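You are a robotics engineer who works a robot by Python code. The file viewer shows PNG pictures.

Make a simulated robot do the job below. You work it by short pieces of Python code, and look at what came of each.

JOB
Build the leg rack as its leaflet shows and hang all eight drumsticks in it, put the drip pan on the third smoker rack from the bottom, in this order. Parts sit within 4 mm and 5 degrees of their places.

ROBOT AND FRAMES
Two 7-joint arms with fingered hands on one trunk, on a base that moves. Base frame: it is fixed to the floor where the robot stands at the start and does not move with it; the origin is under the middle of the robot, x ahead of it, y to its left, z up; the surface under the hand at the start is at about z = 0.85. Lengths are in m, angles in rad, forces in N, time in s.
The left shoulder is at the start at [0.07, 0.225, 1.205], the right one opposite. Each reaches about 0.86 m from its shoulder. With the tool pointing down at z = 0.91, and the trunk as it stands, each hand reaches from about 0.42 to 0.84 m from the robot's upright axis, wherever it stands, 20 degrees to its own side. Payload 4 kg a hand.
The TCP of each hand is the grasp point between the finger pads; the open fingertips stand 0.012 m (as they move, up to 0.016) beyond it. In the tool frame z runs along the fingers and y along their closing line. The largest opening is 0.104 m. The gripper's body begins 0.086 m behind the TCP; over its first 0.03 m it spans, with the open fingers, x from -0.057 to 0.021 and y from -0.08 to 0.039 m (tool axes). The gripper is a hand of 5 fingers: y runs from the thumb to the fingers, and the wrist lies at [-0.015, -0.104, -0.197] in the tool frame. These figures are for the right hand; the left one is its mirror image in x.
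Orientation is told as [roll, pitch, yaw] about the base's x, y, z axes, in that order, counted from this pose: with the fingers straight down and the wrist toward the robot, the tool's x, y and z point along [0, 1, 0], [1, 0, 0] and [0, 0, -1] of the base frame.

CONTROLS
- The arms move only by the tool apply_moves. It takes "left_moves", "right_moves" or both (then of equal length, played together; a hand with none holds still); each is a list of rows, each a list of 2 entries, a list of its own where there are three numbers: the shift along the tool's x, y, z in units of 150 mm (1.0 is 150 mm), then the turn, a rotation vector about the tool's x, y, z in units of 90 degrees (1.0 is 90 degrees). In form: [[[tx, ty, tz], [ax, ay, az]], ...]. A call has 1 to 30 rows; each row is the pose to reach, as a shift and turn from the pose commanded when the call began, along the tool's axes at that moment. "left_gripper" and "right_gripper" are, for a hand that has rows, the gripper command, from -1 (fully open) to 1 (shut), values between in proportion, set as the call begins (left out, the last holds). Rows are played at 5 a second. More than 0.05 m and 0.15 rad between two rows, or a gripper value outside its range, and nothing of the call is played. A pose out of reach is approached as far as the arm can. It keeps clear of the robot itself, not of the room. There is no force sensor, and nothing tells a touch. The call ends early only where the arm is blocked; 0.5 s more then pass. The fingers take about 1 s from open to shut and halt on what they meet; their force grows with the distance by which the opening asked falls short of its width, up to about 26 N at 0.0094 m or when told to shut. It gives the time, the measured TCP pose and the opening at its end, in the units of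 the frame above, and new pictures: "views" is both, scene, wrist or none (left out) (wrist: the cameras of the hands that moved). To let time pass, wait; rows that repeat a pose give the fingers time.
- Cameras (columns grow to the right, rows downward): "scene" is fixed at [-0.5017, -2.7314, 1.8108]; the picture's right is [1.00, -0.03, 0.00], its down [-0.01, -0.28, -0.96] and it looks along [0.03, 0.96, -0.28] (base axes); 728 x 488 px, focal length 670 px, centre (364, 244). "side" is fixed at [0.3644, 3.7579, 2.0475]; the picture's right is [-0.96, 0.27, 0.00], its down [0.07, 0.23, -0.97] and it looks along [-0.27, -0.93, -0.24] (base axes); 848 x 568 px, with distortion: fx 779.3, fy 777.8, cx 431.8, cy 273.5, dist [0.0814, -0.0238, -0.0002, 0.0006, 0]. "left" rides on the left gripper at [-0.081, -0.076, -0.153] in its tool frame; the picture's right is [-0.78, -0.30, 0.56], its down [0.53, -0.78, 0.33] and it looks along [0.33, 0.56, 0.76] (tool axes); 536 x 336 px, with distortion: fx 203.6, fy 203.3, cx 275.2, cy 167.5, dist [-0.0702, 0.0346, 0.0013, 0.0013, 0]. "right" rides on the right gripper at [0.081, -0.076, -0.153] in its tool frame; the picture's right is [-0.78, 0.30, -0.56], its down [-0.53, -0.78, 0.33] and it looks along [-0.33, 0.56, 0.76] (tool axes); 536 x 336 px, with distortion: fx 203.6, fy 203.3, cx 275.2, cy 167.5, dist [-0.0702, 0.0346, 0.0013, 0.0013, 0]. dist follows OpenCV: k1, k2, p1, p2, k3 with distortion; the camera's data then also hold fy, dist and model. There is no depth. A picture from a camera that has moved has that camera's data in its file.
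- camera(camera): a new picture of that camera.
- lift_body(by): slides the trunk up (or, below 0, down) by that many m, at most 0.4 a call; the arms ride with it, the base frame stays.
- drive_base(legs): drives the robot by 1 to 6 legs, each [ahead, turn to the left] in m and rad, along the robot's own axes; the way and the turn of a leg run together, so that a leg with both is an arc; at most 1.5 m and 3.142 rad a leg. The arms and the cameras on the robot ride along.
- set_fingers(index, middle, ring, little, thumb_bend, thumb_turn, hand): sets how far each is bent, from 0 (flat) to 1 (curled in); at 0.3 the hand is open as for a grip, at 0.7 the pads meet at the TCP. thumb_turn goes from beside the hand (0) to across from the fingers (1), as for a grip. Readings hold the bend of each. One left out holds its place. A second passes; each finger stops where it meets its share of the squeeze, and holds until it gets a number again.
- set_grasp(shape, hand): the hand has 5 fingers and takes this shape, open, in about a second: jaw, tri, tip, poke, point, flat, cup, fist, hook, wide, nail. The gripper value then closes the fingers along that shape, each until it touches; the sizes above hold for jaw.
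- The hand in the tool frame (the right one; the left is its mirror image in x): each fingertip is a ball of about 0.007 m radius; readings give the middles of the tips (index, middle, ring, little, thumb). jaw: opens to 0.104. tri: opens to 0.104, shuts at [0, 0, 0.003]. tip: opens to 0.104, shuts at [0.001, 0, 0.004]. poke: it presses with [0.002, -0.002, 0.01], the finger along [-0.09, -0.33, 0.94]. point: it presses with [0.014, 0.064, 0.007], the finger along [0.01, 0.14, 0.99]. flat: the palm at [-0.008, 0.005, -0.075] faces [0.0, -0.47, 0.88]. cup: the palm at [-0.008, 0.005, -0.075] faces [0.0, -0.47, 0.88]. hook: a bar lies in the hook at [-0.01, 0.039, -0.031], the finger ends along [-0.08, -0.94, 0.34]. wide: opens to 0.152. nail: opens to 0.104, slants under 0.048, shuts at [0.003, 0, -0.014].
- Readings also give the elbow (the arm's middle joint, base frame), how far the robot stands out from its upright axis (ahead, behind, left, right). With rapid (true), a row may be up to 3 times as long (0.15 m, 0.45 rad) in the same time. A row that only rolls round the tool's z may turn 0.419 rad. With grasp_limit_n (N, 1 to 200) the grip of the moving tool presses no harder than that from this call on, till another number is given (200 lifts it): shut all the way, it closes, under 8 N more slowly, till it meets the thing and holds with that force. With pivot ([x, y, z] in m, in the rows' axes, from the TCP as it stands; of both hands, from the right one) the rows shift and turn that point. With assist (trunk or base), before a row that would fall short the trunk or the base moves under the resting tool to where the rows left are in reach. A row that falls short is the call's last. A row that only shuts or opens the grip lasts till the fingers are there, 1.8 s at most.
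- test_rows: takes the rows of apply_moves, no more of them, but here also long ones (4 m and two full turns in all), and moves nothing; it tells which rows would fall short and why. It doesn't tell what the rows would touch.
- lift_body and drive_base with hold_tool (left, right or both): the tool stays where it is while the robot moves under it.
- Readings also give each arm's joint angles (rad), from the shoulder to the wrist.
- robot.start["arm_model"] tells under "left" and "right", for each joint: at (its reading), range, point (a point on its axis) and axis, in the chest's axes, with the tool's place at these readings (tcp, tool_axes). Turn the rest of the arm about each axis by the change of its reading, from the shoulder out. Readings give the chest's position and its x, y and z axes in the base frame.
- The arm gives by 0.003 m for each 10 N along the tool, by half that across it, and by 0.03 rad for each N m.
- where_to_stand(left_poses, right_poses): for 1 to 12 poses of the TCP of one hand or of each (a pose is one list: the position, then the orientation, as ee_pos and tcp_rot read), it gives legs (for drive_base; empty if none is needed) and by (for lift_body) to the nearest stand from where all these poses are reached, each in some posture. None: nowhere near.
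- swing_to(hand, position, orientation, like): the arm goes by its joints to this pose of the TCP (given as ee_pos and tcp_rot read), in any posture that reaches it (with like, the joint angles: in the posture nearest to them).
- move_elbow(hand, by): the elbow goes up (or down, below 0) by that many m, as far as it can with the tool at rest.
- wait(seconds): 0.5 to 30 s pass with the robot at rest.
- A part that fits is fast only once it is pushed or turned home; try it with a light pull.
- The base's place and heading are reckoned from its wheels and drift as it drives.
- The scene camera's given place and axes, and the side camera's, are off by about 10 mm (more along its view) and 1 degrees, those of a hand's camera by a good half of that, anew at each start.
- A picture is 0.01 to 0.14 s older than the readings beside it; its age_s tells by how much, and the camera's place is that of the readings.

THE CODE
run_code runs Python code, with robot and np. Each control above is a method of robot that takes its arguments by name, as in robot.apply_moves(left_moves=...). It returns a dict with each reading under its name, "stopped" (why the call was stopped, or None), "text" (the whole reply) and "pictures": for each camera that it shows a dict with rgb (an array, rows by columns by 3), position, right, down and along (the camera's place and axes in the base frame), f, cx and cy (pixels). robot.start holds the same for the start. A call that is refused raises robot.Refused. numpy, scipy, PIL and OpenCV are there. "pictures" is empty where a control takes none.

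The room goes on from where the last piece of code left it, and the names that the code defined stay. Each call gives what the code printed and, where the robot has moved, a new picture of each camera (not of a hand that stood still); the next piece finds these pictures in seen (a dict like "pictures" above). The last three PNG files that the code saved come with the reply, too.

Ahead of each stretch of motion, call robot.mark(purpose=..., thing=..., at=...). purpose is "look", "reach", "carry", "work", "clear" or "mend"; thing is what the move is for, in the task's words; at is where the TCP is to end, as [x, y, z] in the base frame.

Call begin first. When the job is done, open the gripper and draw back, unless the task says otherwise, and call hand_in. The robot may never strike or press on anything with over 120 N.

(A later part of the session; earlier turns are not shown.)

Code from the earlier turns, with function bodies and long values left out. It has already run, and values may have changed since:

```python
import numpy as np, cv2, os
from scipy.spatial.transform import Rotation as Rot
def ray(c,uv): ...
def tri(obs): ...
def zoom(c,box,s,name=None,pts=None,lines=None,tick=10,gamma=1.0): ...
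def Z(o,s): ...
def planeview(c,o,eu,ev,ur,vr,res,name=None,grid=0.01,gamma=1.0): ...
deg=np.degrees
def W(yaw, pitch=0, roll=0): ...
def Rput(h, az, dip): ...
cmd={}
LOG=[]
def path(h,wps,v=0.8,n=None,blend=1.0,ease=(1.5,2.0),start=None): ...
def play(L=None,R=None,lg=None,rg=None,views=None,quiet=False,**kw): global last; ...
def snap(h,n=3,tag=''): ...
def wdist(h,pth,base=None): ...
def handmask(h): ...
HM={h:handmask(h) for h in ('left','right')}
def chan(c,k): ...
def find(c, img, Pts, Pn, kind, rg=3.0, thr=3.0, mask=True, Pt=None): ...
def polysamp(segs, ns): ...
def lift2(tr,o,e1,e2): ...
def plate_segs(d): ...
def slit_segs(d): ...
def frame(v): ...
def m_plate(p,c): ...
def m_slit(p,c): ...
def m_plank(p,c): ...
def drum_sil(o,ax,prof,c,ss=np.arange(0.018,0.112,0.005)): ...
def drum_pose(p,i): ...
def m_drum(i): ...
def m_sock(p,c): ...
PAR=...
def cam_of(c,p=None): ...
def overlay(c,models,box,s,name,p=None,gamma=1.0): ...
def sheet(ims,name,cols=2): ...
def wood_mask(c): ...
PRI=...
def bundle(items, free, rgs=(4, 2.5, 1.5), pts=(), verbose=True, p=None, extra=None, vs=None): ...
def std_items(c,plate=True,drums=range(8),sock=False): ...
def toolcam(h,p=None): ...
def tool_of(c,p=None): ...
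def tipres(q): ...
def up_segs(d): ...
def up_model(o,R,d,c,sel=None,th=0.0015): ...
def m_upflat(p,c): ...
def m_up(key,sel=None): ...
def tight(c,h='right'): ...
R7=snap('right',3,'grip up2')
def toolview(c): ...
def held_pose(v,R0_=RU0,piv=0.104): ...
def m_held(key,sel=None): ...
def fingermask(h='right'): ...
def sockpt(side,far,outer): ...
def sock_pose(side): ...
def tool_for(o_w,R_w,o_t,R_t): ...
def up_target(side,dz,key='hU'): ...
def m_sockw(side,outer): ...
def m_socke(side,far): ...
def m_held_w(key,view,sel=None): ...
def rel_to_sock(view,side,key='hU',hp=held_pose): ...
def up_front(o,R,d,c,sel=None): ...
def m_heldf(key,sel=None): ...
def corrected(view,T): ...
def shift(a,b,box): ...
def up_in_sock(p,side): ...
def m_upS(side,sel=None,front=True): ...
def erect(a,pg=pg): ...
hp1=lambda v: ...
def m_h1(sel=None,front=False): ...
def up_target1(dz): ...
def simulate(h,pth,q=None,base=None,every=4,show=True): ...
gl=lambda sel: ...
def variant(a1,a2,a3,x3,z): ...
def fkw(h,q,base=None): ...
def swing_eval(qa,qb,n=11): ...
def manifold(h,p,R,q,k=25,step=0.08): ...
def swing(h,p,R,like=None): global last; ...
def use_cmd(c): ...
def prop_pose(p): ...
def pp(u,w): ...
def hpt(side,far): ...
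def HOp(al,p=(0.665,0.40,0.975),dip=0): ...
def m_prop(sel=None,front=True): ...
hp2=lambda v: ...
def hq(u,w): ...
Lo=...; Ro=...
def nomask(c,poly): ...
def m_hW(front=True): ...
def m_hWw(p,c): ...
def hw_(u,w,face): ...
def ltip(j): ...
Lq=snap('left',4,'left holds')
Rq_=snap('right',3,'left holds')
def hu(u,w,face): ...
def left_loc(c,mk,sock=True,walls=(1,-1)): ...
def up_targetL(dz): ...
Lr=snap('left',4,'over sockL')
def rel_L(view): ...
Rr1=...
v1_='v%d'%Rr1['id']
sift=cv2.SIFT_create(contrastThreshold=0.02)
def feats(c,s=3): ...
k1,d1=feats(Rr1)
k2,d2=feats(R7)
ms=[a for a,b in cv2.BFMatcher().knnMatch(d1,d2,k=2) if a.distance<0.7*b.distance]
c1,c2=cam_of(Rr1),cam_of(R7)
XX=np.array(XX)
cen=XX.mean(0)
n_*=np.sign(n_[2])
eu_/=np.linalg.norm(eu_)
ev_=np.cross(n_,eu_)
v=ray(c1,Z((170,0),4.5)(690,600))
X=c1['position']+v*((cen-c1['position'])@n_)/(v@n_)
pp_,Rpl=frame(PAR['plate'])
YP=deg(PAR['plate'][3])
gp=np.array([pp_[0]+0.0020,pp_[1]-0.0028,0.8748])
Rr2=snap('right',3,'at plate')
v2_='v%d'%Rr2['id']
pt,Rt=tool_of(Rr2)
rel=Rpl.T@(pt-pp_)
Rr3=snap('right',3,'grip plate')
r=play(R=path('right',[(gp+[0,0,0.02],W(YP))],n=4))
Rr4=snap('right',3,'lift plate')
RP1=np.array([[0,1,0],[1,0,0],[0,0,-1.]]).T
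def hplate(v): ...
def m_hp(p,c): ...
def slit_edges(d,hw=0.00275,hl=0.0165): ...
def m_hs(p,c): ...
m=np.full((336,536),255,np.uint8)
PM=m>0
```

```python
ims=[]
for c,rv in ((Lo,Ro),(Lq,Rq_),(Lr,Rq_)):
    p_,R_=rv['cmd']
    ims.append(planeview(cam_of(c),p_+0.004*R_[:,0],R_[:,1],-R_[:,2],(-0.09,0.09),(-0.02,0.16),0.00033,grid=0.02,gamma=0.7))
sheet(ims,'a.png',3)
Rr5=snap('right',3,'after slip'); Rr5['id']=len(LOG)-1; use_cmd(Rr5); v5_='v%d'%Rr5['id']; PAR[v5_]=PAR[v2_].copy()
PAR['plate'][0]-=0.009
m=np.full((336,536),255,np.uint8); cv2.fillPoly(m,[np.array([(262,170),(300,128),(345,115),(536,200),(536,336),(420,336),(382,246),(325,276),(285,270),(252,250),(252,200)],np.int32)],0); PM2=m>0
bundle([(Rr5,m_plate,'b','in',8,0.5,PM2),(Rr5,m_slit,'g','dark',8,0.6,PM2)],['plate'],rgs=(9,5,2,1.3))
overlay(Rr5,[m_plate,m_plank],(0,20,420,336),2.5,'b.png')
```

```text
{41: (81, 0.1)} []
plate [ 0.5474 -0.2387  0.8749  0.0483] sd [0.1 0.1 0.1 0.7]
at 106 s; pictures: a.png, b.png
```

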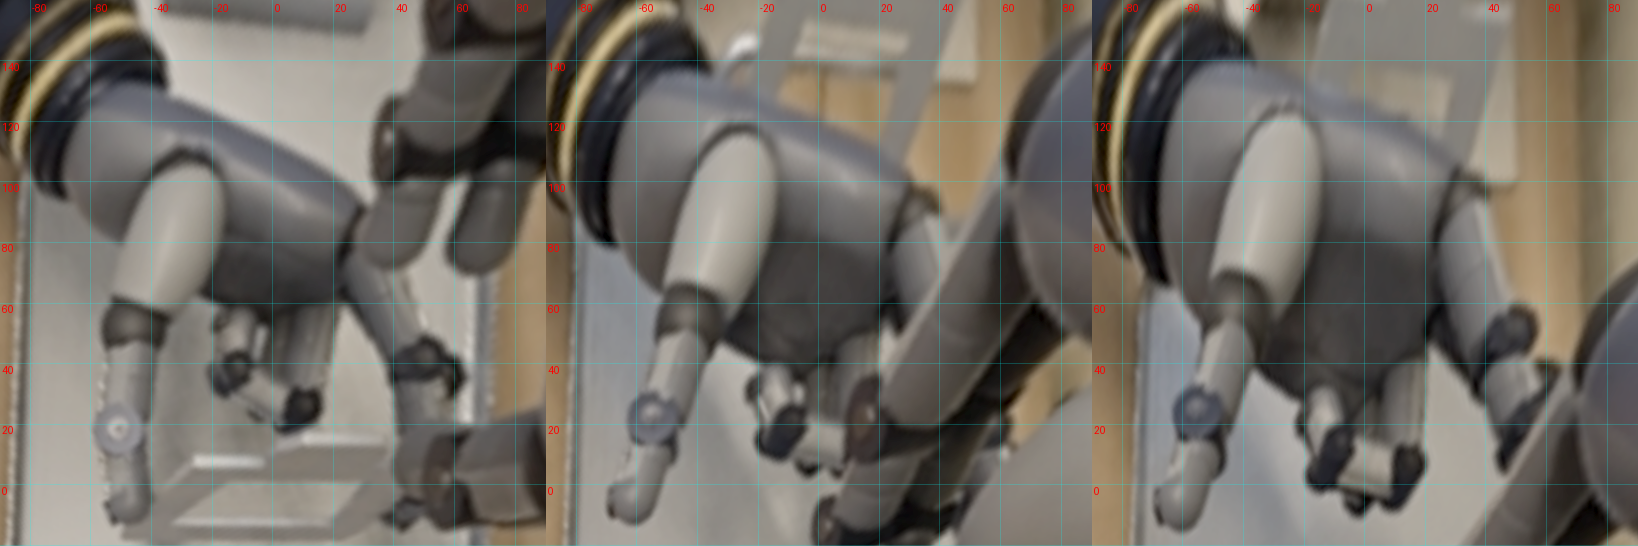

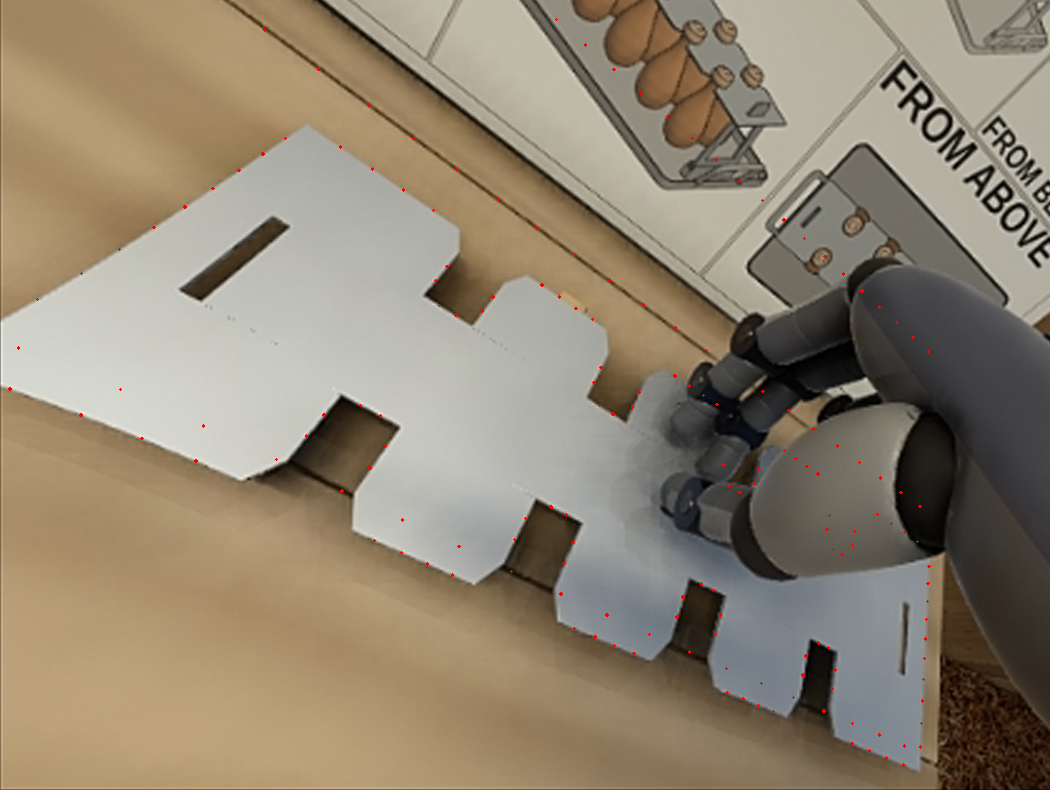

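```python
pp_,Rpl=frame(PAR['plate']); YP=deg(PAR['plate'][3])
gp=pp_+Rpl@[-0.010,0.0015,0]+[0.0014,-0.0031,0]; gp[2]=0.8652
robot.mark(purpose='mend',thing='slotted top plate, gripped anew and deeper',at=list(map(float,gp)))
r=robot.set_fingers(hand='right',index=0.2,middle=0.2,thumb_bend=0.34); last=r; tp=np.array(r['right_fingertips']); print(tp,r['right_bend'])
if tp[4,1]<-0.0515 and min(tp[0,1],tp[1,1])>0.071:
    r=play(R=path('right',[(gp+[0,0,0.026],W(YP)),(gp,W(YP))],v=0.25,blend=0.1),grasp_limit_n=200); print(r['right_fingertips'])
    Rr6=snap('right',3,'at plate 2'); Rr6['id']=len(LOG)-1; use_cmd(Rr6)
    PAR['hP']=np.array([0,0.01,-0.0097,0,0,0]); PRI['hP']=(PAR['hP'].copy(),PRI['hP'][1])
    bundle([(toolview(Rr6),m_hp,'b','in',8,0.5,PM)],['hP'],rgs=(5,3,1.5))
    zoom(Rr6,(200,110,400,320),4,'a.png',tick=0)
```

```text
[[ 0.0065  0.0501  0.0056]
 [-0.0114  0.04    0.0115]
 [-0.0252 -0.0073 -0.055 ]
 [-0.0364 -0.008  -0.0606]
 [-0.0059 -0.0539  0.0019]] [0.36, 0.42, 0.95, 0.96, 0.35, 1.0]
at 107 s; pictures: scene, right, side
```

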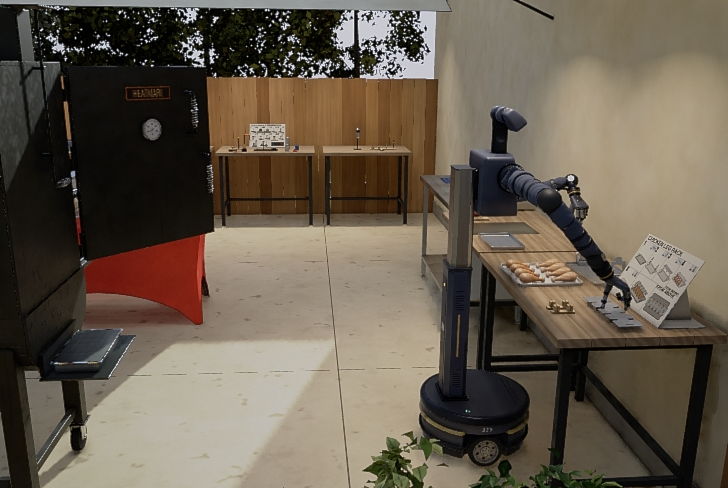

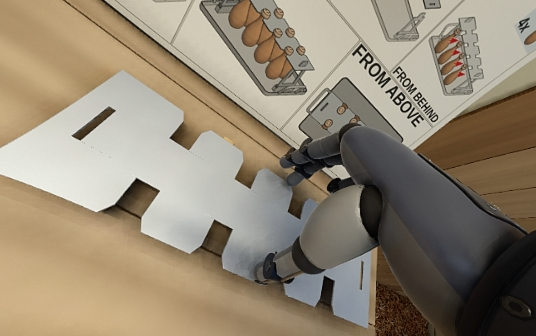

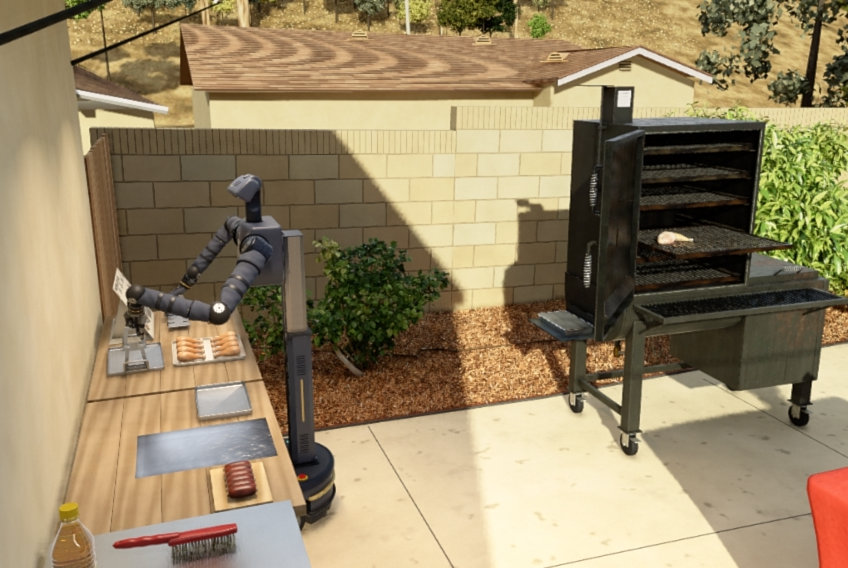

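```python
r=robot.camera(camera='right'); print(r['text'][:900])
```

```text
taken
at 107 s; pictures: none, as the robot has not moved
```

```python
r=play(R=path('right',[(gp+[0,0,0.032],W(YP))],n=2),grasp_limit_n=200); tp=np.array(r['right_fingertips']); print(tp,r['right_bend'])
```

```text
t 107.8 stopped None chest [0.1308, 0.2699, 1.3412] base [0.1272, 0.2723, 0.049]
  right pos [0.5382, -0.2408, 0.8998] err mm [-0.6  0.   2.6] deg [ 0.1 -0.2 -0.1] w 0.1035 q [0.997, 1.602, -1.866, 1.696, 0.506, -0.113, 1.063] elb [0.2365, -0.2826, 1.3307]
[[ 0.0075  0.0645  0.0019]
 [-0.011   0.0729  0.0025]
 [-0.0252 -0.0073 -0.055 ]
 [-0.0364 -0.008  -0.0606]
 [-0.0059 -0.0539  0.0019]] [0.26, 0.22, 0.95, 0.96, 0.34, 0.99]
at 108 s; pictures: scene, right, side
```

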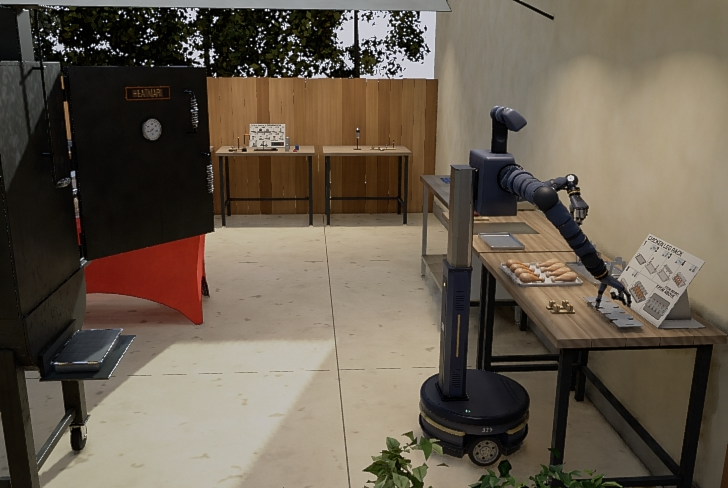

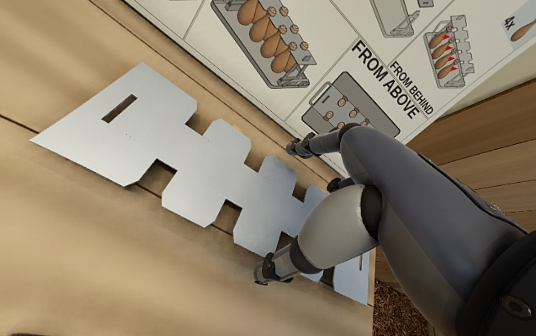

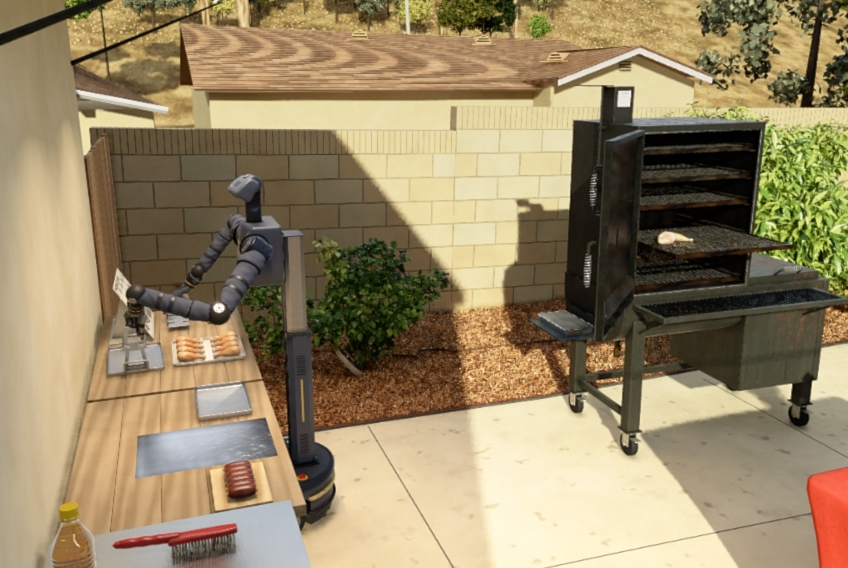

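```python
r=robot.set_fingers(hand='right',index=0.2,middle=0.21,thumb_bend=0.34,thumb_turn=0.97); last=r; tp=np.array(r['right_fingertips']); print(tp,r['right_bend'])
Rr6=snap('right',3,'over plate 2'); Rr6['id']=len(LOG)-1; use_cmd(Rr6)
PAR['hP']=np.array([0,0.01,0.023,0,0,0]); PRI['hP']=(PAR['hP'].copy(),np.array([.01]*3+[.1]*3))
bundle([(toolview(Rr6),m_hp,'b','in',8,0.5,PM)],['hP'],rgs=(7,4,2,1.5)); hP=PAR['hP'].copy()
tgt=np.array([-0.0015,0.0100,-0.0097]); Rn_=cmd['right'][1]@Rot.from_rotvec([0,0,hP[5]]).as_matrix()
gp=cmd['right'][0]+cmd['right'][1]@(hP[:3]-tgt); print(gp)
if tp[4,1]<-0.0515 and min(tp[0,1],tp[1,1])>0.0705 and abs(hP[1]-0.01)<0.012:
    r=play(R=path('right',[(gp+[0,0,0.027],Rn_),(gp,Rn_)],v=0.25,blend=0.1)); print(r['right_fingertips'])
    Rr7=snap('right',3,'at plate 2'); Rr7['id']=len(LOG)-1; use_cmd(Rr7)
    PAR['hP']=np.r_[tgt,0,0,0]; PRI['hP']=(PAR['hP'].copy(),PRI['hP'][1])
    bundle([(toolview(Rr7),m_hp,'b','in',8,0.5,PM)],['hP'],rgs=(5,3,1.5))
    zoom(Rr7,(200,110,400,320),3.5,'a.png',tick=0)
```

```text
[[ 0.0075  0.0724 -0.0037]
 [-0.0112  0.0735  0.0013]
 [-0.0252 -0.0073 -0.055 ]
 [-0.0364 -0.008  -0.0606]
 [ 0.0045 -0.0547  0.0032]] [0.2, 0.21, 0.95, 0.96, 0.32, 0.95]
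{1042: (74, 0.06)} []
hP [-0.0009  0.0106  0.0232  0.0022 -0.0029 -0.0065] sd [0.1 0.1 0.1 3.5 1.4 1. ]
[ 0.5393 -0.2402  0.8643]
t 110.1 stopped None chest [0.1309, 0.2699, 1.3412] base [0.1272, 0.2723, 0.049]
  right pos [0.5398, -0.2392, 0.8644] err mm [0.5 1.  0.1] deg [ 0.1 -0.1  0.1] w 0.1127 q [0.763, 1.517, -1.707, 1.609, -0.229, -0.091, 1.805] elb [0.2531, -0.2757, 1.314]
[[0.0074, 0.0718, -0.0038], [-0.0112, 0.0735, 0.0013], [-0.0252, -0.0073, -0.055], [-0.0364, -0.008, -0.0606], [0.0045, -0.0547, 0.0032]]
{1043: (67, 0.09)} []
hP [-0.0022  0.0101 -0.011   0.0002 -0.0037  0.0021] sd [0.1 0.1 0.1 2.8 1.2 0.8]
at 110 s; pictures: scene, right, side, a.png
```

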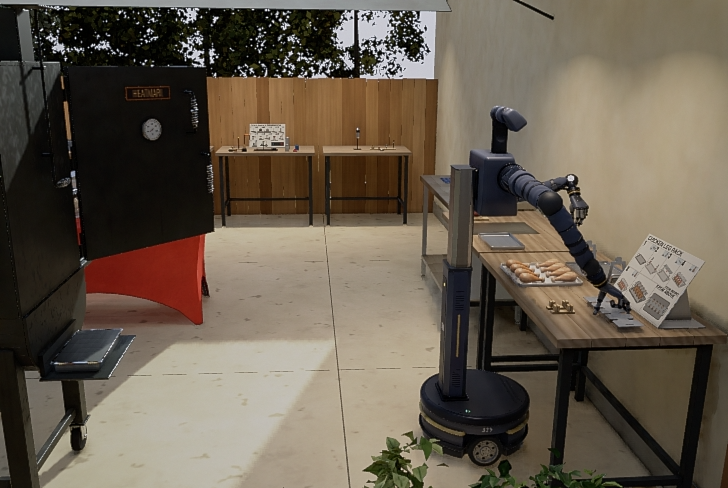

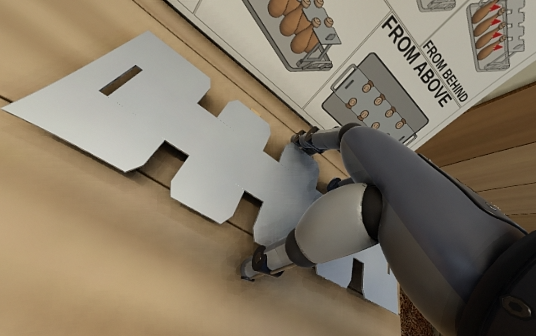

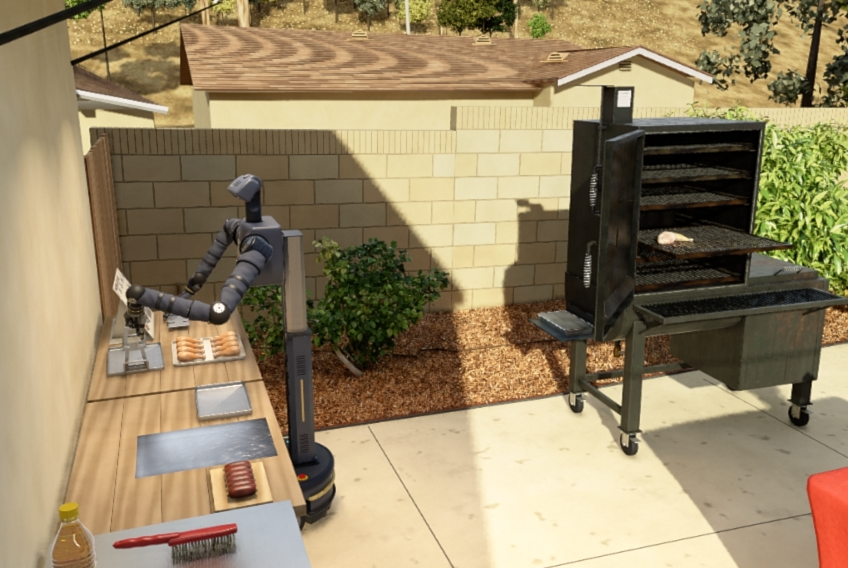

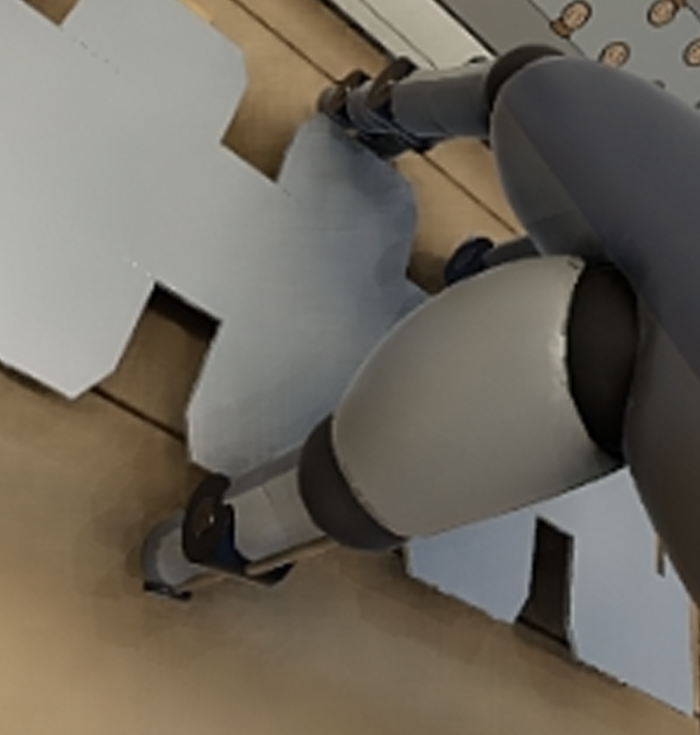

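```python
r=robot.set_fingers(hand='right',index=0.34,middle=0.34,thumb_bend=0.49,thumb_turn=0.99); last=r; print(r['right_fingertips'],r['right_bend'],r['right_ee_pos'])
Rr8=snap('right',3,'grip plate 2'); Rr8['id']=len(LOG)-1; use_cmd(Rr8)
bundle([(toolview(Rr8),m_hp,'b','in',8,0.5,PM)],['hP'],rgs=(5,3,1.5))
zoom(Rr8,(200,110,400,320),3.5,'a.png',tick=0)
```

```text
[[0.0065, 0.0683, -0.0023], [-0.0124, 0.0614, 0.003], [-0.0252, -0.0073, -0.055], [-0.0364, -0.008, -0.0606], [-0.0017, -0.044, 0.0047]] [0.24, 0.29, 0.95, 0.96, 0.49, 0.99] [0.5386, -0.2389, 0.8641]
{1044: (65, 0.08)} []
hP [-0.0039  0.0107 -0.011  -0.0011 -0.0077 -0.0024] sd [0.1 0.1 0.2 2.9 1.5 0.9]
at 111 s; pictures: scene, right, side, a.png
```

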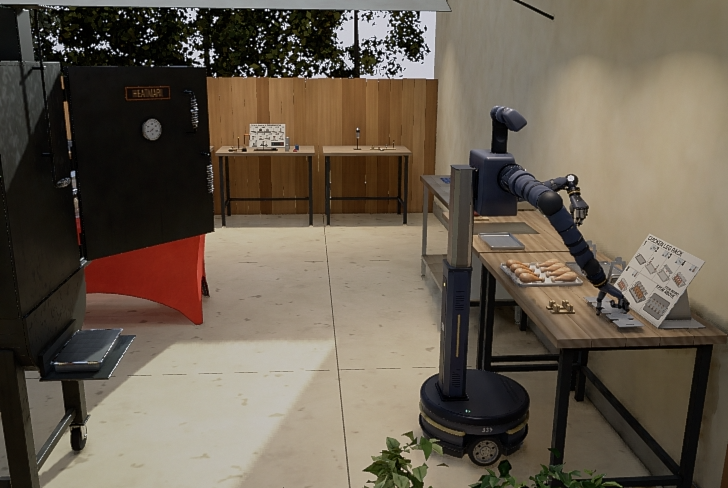

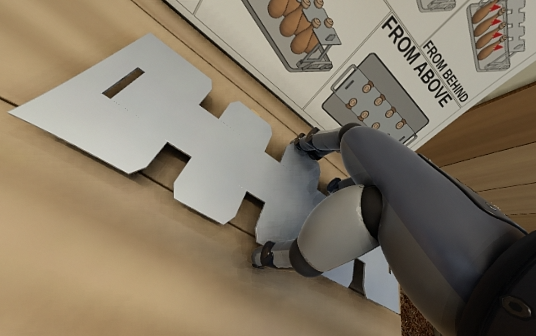

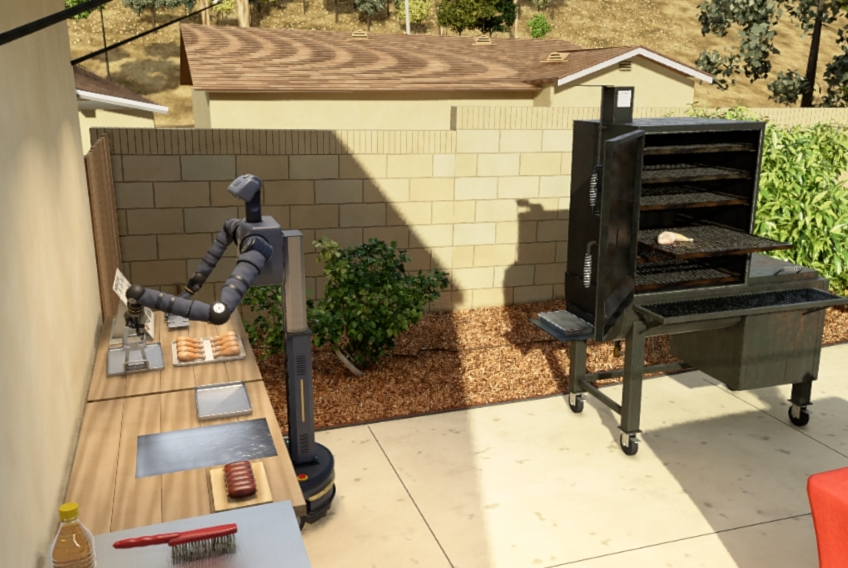

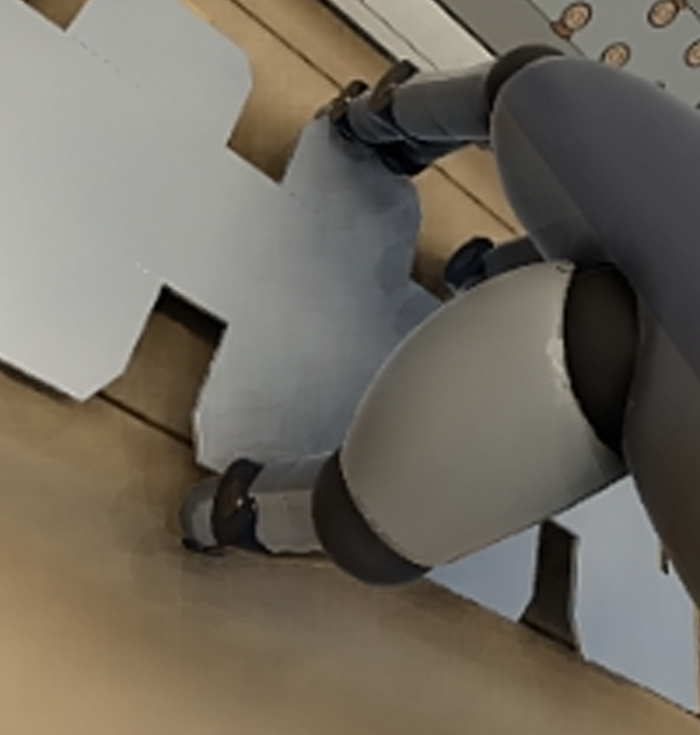

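```python
g0,Rn_=cmd['right']
r=play(R=[(g0,Rn_),(g0,Rn_),(g0+[0,0,0.003],Rn_),(g0+[0,0,0.006],Rn_)]); print(r['right_fingertips'],r['right_bend'])
Rr9=snap('right',3,'lift plate 2'); Rr9['id']=len(LOG)-1; use_cmd(Rr9)
bundle([(toolview(Rr9),m_hp,'b','in',8,0.5,PM)],['hP'],rgs=(8,5,3,1.5)); print(deg(PAR['hP'][3:]))
```

```text
t 112.7 stopped None chest [0.1311, 0.2696, 1.3412] base [0.1272, 0.2723, 0.049]
  right pos [0.5383, -0.2402, 0.8684] err mm [-1.  -0.  -1.9] deg [0.3 0.1 0.1] w 0.0973 q [0.81, 1.529, -1.747, 1.621, -0.133, -0.087, 1.71] elb [0.2515, -0.2773, 1.3158]
[[0.006, 0.0671, -0.0007], [-0.0113, 0.061, 0.0032], [-0.0252, -0.0073, -0.055], [-0.0364, -0.008, -0.0606], [-0.0018, -0.045, 0.0035]] [0.25, 0.29, 0.95, 0.96, 0.46, 0.99]
{1045: (64, 0.08)} []
hP [-0.0046  0.0104 -0.0099 -0.0063 -0.0459 -0.0207] sd [0.1 0.1 0.2 3.  1.5 0.9]
[-0.3603 -2.632  -1.1871]
at 113 s; pictures: scene, right, side
```

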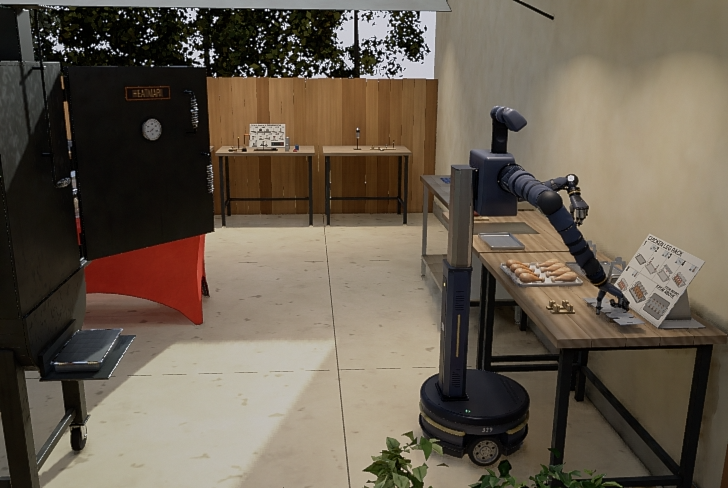

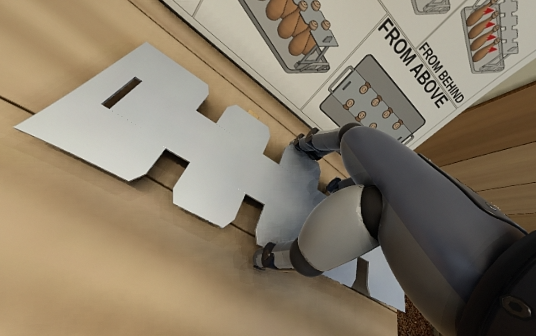

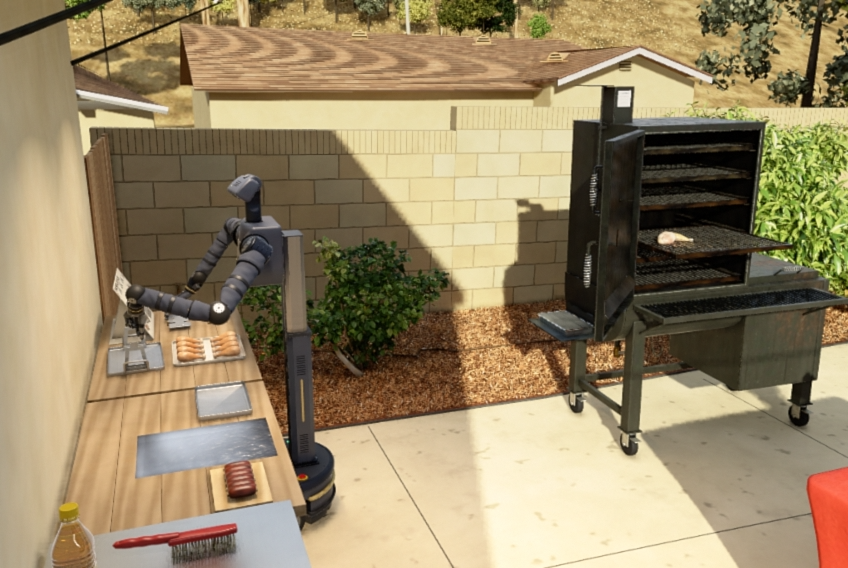

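```python
import inspect
print(cmd)
print({k:v for k,v in last.items() if k not in('pictures','text')})
print(PAR.keys())
from PIL import Image
for n in ['right','left','scene']:
    p=robot.camera(camera=n)['pictures'][n]
    Image.fromarray(p['rgb']).resize((p['rgb'].shape[1]*2,p['rgb'].shape[0]*2),Image.LANCZOS).save(f'/tmp/now_{n}.png')
```

```text
{'left': (array([0.66 , 0.555, 1.04 ]), array([[ 0.9848,  0.1736,  0.    ],
       [ 0.1736, -0.9848, -0.    ],
       [-0.    ,  0.    , -1.    ]])), 'right': (array([ 0.5393, -0.2402,  0.8703]), array([[-0.0547,  0.9985,  0.    ],
       [ 0.9985,  0.0547,  0.    ],
       [ 0.    ,  0.    , -1.    ]]))}
{'stopped': None, 'time_s': 112.7, 'left_ee_pos': [0.6596, 0.5531, 1.043], 'left_tcp_rot': [0.001, 0.002, -1.401], 'left_gripper_width': 0.0291, 'left_shape': 'tri', 'left_bend': [0.58, 0.59, 0.95, 0.97, 0.59, 1.0], 'left_fingertips': [[-0.0079, 0.0214, 0.0038], [0.0091, 0.0214, 0.0038], [0.0243, -0.0065, -0.0565], [0.037, -0.009, -0.0623], [0.0, -0.0225, 0.003]], 'left_joint angles': [0.698, 0.672, -0.417, 1.461, 1.419, -1.62, -1.073], 'left_elbow': [0.3634, 0.7036, 1.1528], 'right_ee_pos': [0.5383, -0.2402, 0.8684], 'right_tcp_rot': [0.005, 0.002, 0.057], 'right_gripper_width': 0.0973, 'right_shape': 'fingers', 'right_bend': [0.25, 0.29, 0.95, 0.96, 0.46, 0.99], 'right_fingertips': [[0.006, 0.0671, -0.0007], [-0.0113, 0.061, 0.0032], [-0.0252, -0.0073, -0.055], [-0.0364, -0.008, -0.0606], [-0.0018, -0.045, 0.0035]], 'right_joint angles': [0.81, 1.529, -1.747, 1.621, -0.133, -0.087, 1.71], 'right_elbow': [0.2515, -0.2773, 1.3158], "right joints allow a turn about the tool's z of": [2.793, -5.411], 'trunk travel left (down, up)': [-0.837, 0.103], 'robot x, y, heading': [0.1272, 0.2723, 0.049], 'stands out': [0.607, 0.27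, 0.499, 0.609], 'chest position': [0.1311, 0.2696, 1.3412], 'chest axes': [[0.9986, 0.052, -0.0003], [-0.052, 0.9986, 0.0003], [0.0004, -0.0003, 1.0]]}
dict_keys(['heL', 'heR', 'odo', 'table', 'plate', 'pld', 'dz', 'prof', 'pan', 'sock', 'd0', 'd4', 'd1', 'd5', 'd2', 'd6', 'd3', 'd7', 'v0', 'v1', 'v2', 'v3', 'v4', 'upd', 'uflat', 'uF', 'uN', 'v5', 'v7', 'v8', 'hU', 'v11', 'v12', 'v14', 'uR', 'uL', 'v15', 'v16', 'v17', 'hV', 'v23', 'prop', 'hand', 'v22', 'hW', 'v28', 'v27', 'v31', 'v33', 'v36', 'v37', 'v38', 'hP', 'v41'])
at 113 s; pictures: now_right.png, now_left.png, now_scene.png
```

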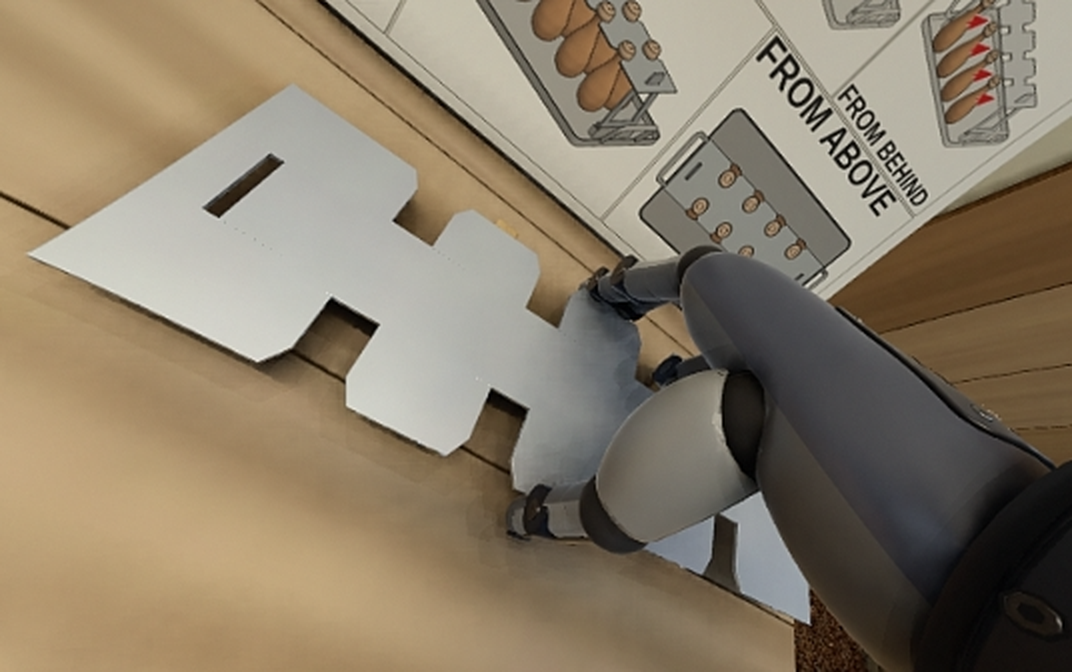

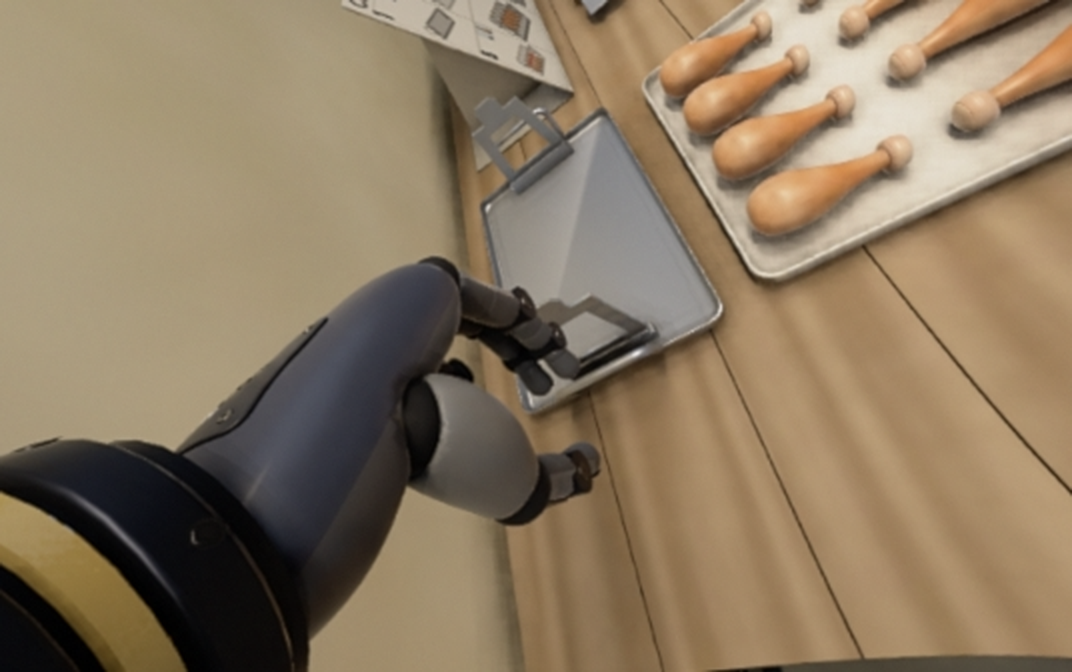

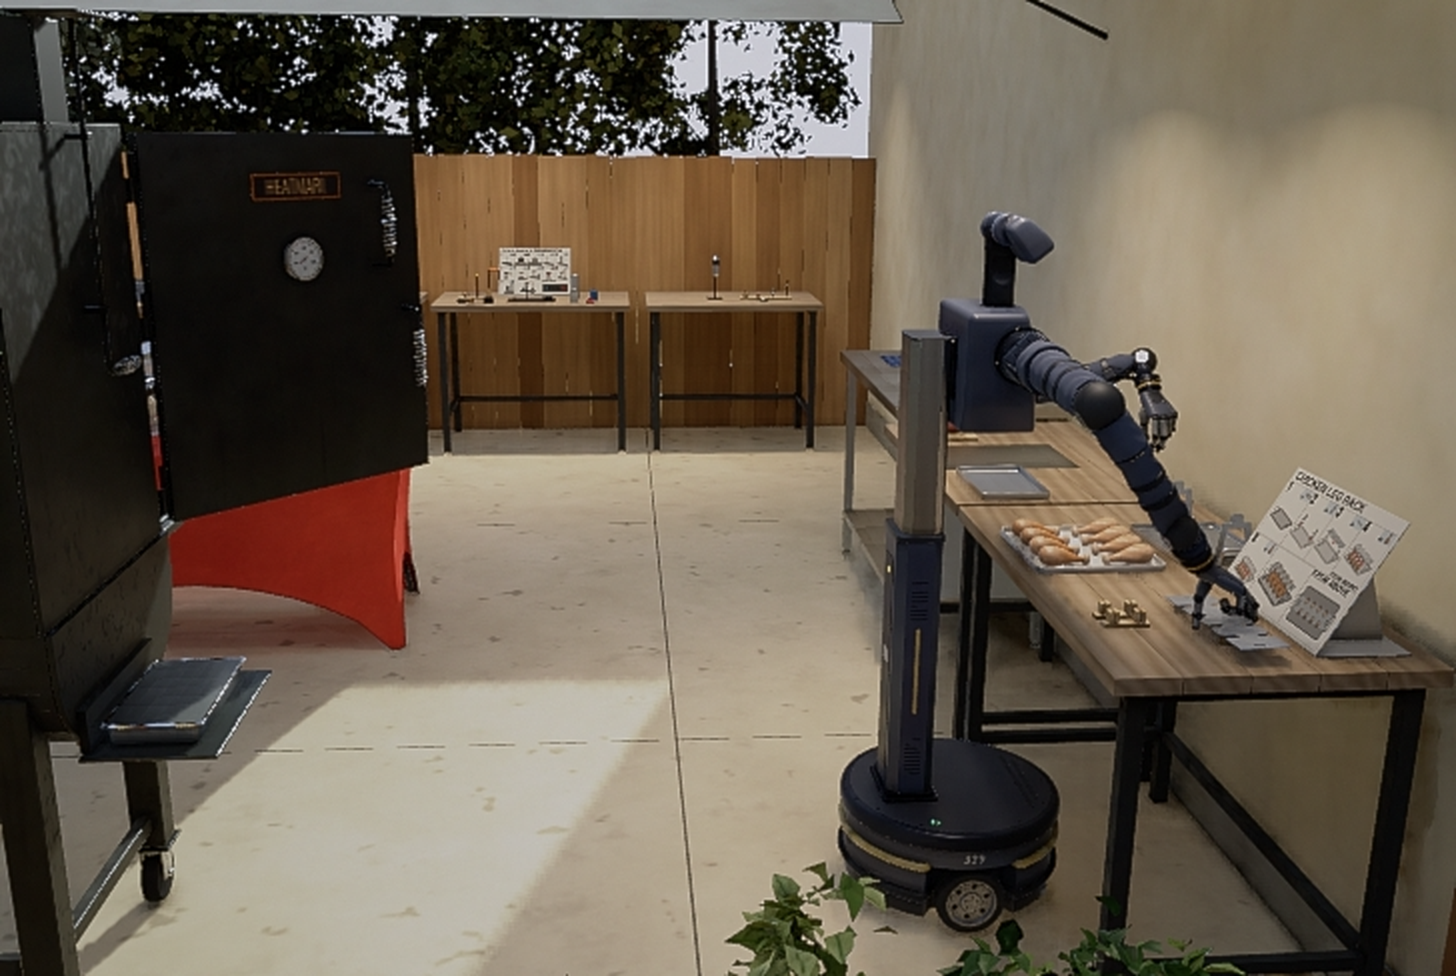

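```python
c=snap('right',4,'plate6'); c['id']=len(LOG)-1; use_cmd(c)
tv=toolview(c)
a=zoom(c,(240,110,360,290),6,tick=0,gamma=0.7)
b=overlay(tv,[m_hp,m_hs],(0,0,536,336),2,None)
a.save('/tmp/a.png'); b.save('/tmp/b.png')
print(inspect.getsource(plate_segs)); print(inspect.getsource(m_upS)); print(HM.shape, PM.shape)
```

```text
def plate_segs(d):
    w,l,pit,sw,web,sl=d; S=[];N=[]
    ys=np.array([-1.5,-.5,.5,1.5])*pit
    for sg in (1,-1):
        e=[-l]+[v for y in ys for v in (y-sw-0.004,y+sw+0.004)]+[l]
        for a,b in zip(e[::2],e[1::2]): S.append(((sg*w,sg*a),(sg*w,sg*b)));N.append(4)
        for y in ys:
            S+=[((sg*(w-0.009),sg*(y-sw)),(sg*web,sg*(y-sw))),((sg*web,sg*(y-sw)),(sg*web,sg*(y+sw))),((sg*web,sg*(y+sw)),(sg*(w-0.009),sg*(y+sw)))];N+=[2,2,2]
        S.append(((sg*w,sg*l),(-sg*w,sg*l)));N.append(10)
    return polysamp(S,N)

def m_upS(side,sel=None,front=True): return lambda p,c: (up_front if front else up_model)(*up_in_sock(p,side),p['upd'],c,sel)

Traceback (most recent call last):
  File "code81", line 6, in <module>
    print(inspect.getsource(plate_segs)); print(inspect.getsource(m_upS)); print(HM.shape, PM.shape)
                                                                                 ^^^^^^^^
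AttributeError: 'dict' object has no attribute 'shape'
at 113 s; pictures: a.png, b.png
```

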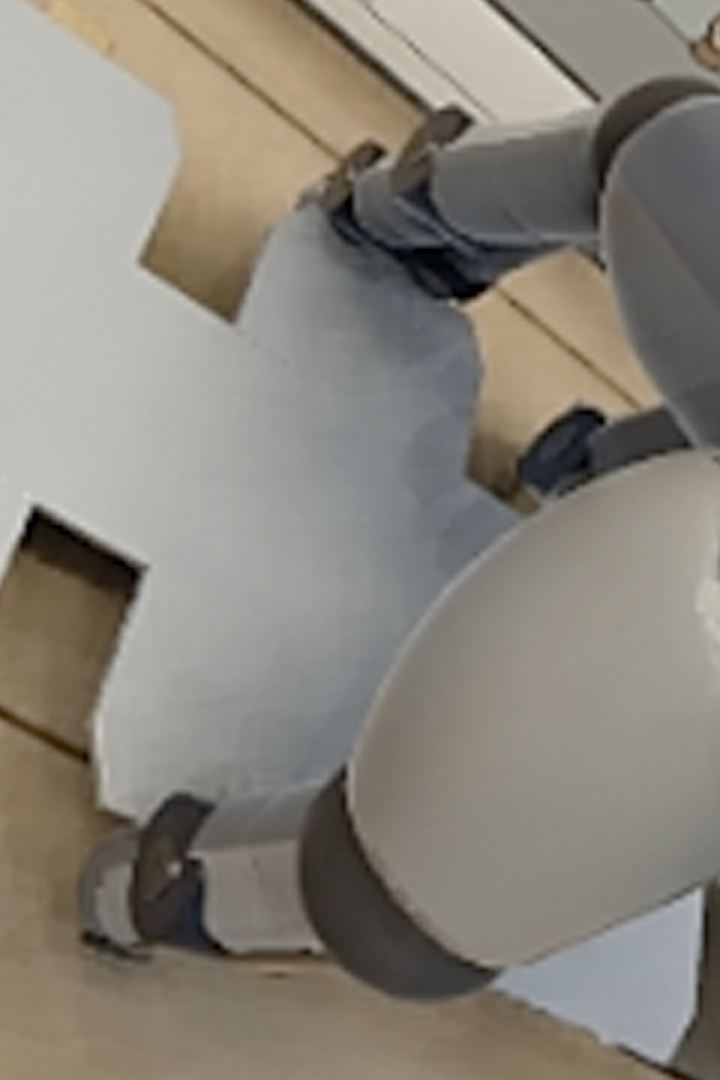

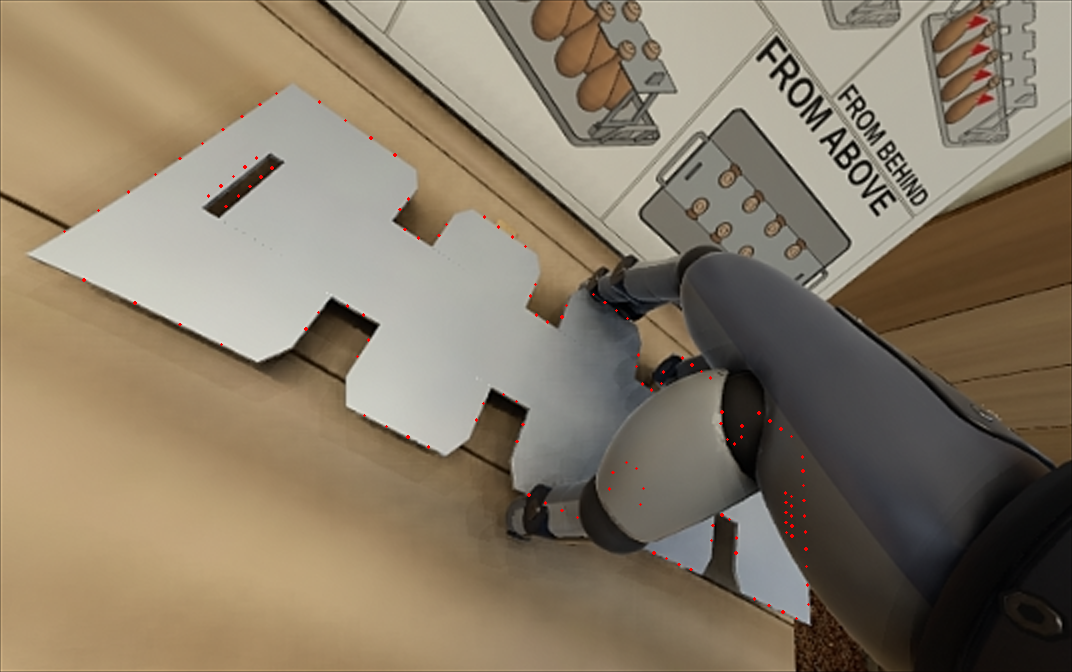

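```python
robot.mark(purpose='reach',thing='top plate of the leg rack',at=list(map(float,cmd['right'][0])))
r=robot.set_fingers(index=0.36,hand='right'); last=r
print(r['right_bend'],r['right_fingertips'],r['right_gripper_width'])
def fit_hp(tag,show=True):
    c=snap('right',3,tag); c['id']=len(LOG)-1; use_cmd(c); tv=toolview(c)
    bundle([(tv,m_hp,'b','in',8,0.6,PM)],['hP'],rgs=(8,4,2),verbose=False)
    print('hP',(PAR['hP'][:3]*1000).round(1),deg(PAR['hP'][3:]).round(2))
    if show: overlay(tv,[m_hp,m_hs],(0,0,536,336),2,'/tmp/b.png')
    return c
print(type(PM), PM.keys() if isinstance(PM,dict) else PM.shape, type(HM))
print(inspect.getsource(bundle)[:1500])
```

```text
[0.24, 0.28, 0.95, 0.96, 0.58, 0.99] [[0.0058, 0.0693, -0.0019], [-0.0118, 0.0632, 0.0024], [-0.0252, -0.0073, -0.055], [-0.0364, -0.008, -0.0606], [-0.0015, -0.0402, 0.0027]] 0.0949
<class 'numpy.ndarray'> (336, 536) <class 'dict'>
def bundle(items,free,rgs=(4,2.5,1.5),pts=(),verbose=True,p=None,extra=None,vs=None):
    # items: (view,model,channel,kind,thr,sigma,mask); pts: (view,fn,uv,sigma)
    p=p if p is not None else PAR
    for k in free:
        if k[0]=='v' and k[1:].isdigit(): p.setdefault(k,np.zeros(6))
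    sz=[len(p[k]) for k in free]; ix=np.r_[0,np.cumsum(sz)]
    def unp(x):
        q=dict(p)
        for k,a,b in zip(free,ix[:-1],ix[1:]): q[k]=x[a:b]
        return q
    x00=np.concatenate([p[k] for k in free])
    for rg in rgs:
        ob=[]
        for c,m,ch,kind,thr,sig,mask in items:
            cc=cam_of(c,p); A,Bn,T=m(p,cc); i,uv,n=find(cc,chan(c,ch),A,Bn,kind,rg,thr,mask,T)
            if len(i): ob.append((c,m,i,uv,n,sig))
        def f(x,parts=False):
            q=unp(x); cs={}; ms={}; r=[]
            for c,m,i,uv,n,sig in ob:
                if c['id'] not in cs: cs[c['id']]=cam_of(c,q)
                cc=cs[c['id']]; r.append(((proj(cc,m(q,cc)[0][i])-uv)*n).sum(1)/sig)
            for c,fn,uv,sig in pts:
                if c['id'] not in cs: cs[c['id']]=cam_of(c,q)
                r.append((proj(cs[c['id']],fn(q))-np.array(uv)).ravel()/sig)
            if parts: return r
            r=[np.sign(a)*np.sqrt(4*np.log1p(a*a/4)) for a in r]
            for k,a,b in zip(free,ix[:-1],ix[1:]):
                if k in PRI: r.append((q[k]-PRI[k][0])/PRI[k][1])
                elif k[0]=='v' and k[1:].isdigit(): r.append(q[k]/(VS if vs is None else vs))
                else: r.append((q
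at 114 s; pictures: scene, side
```

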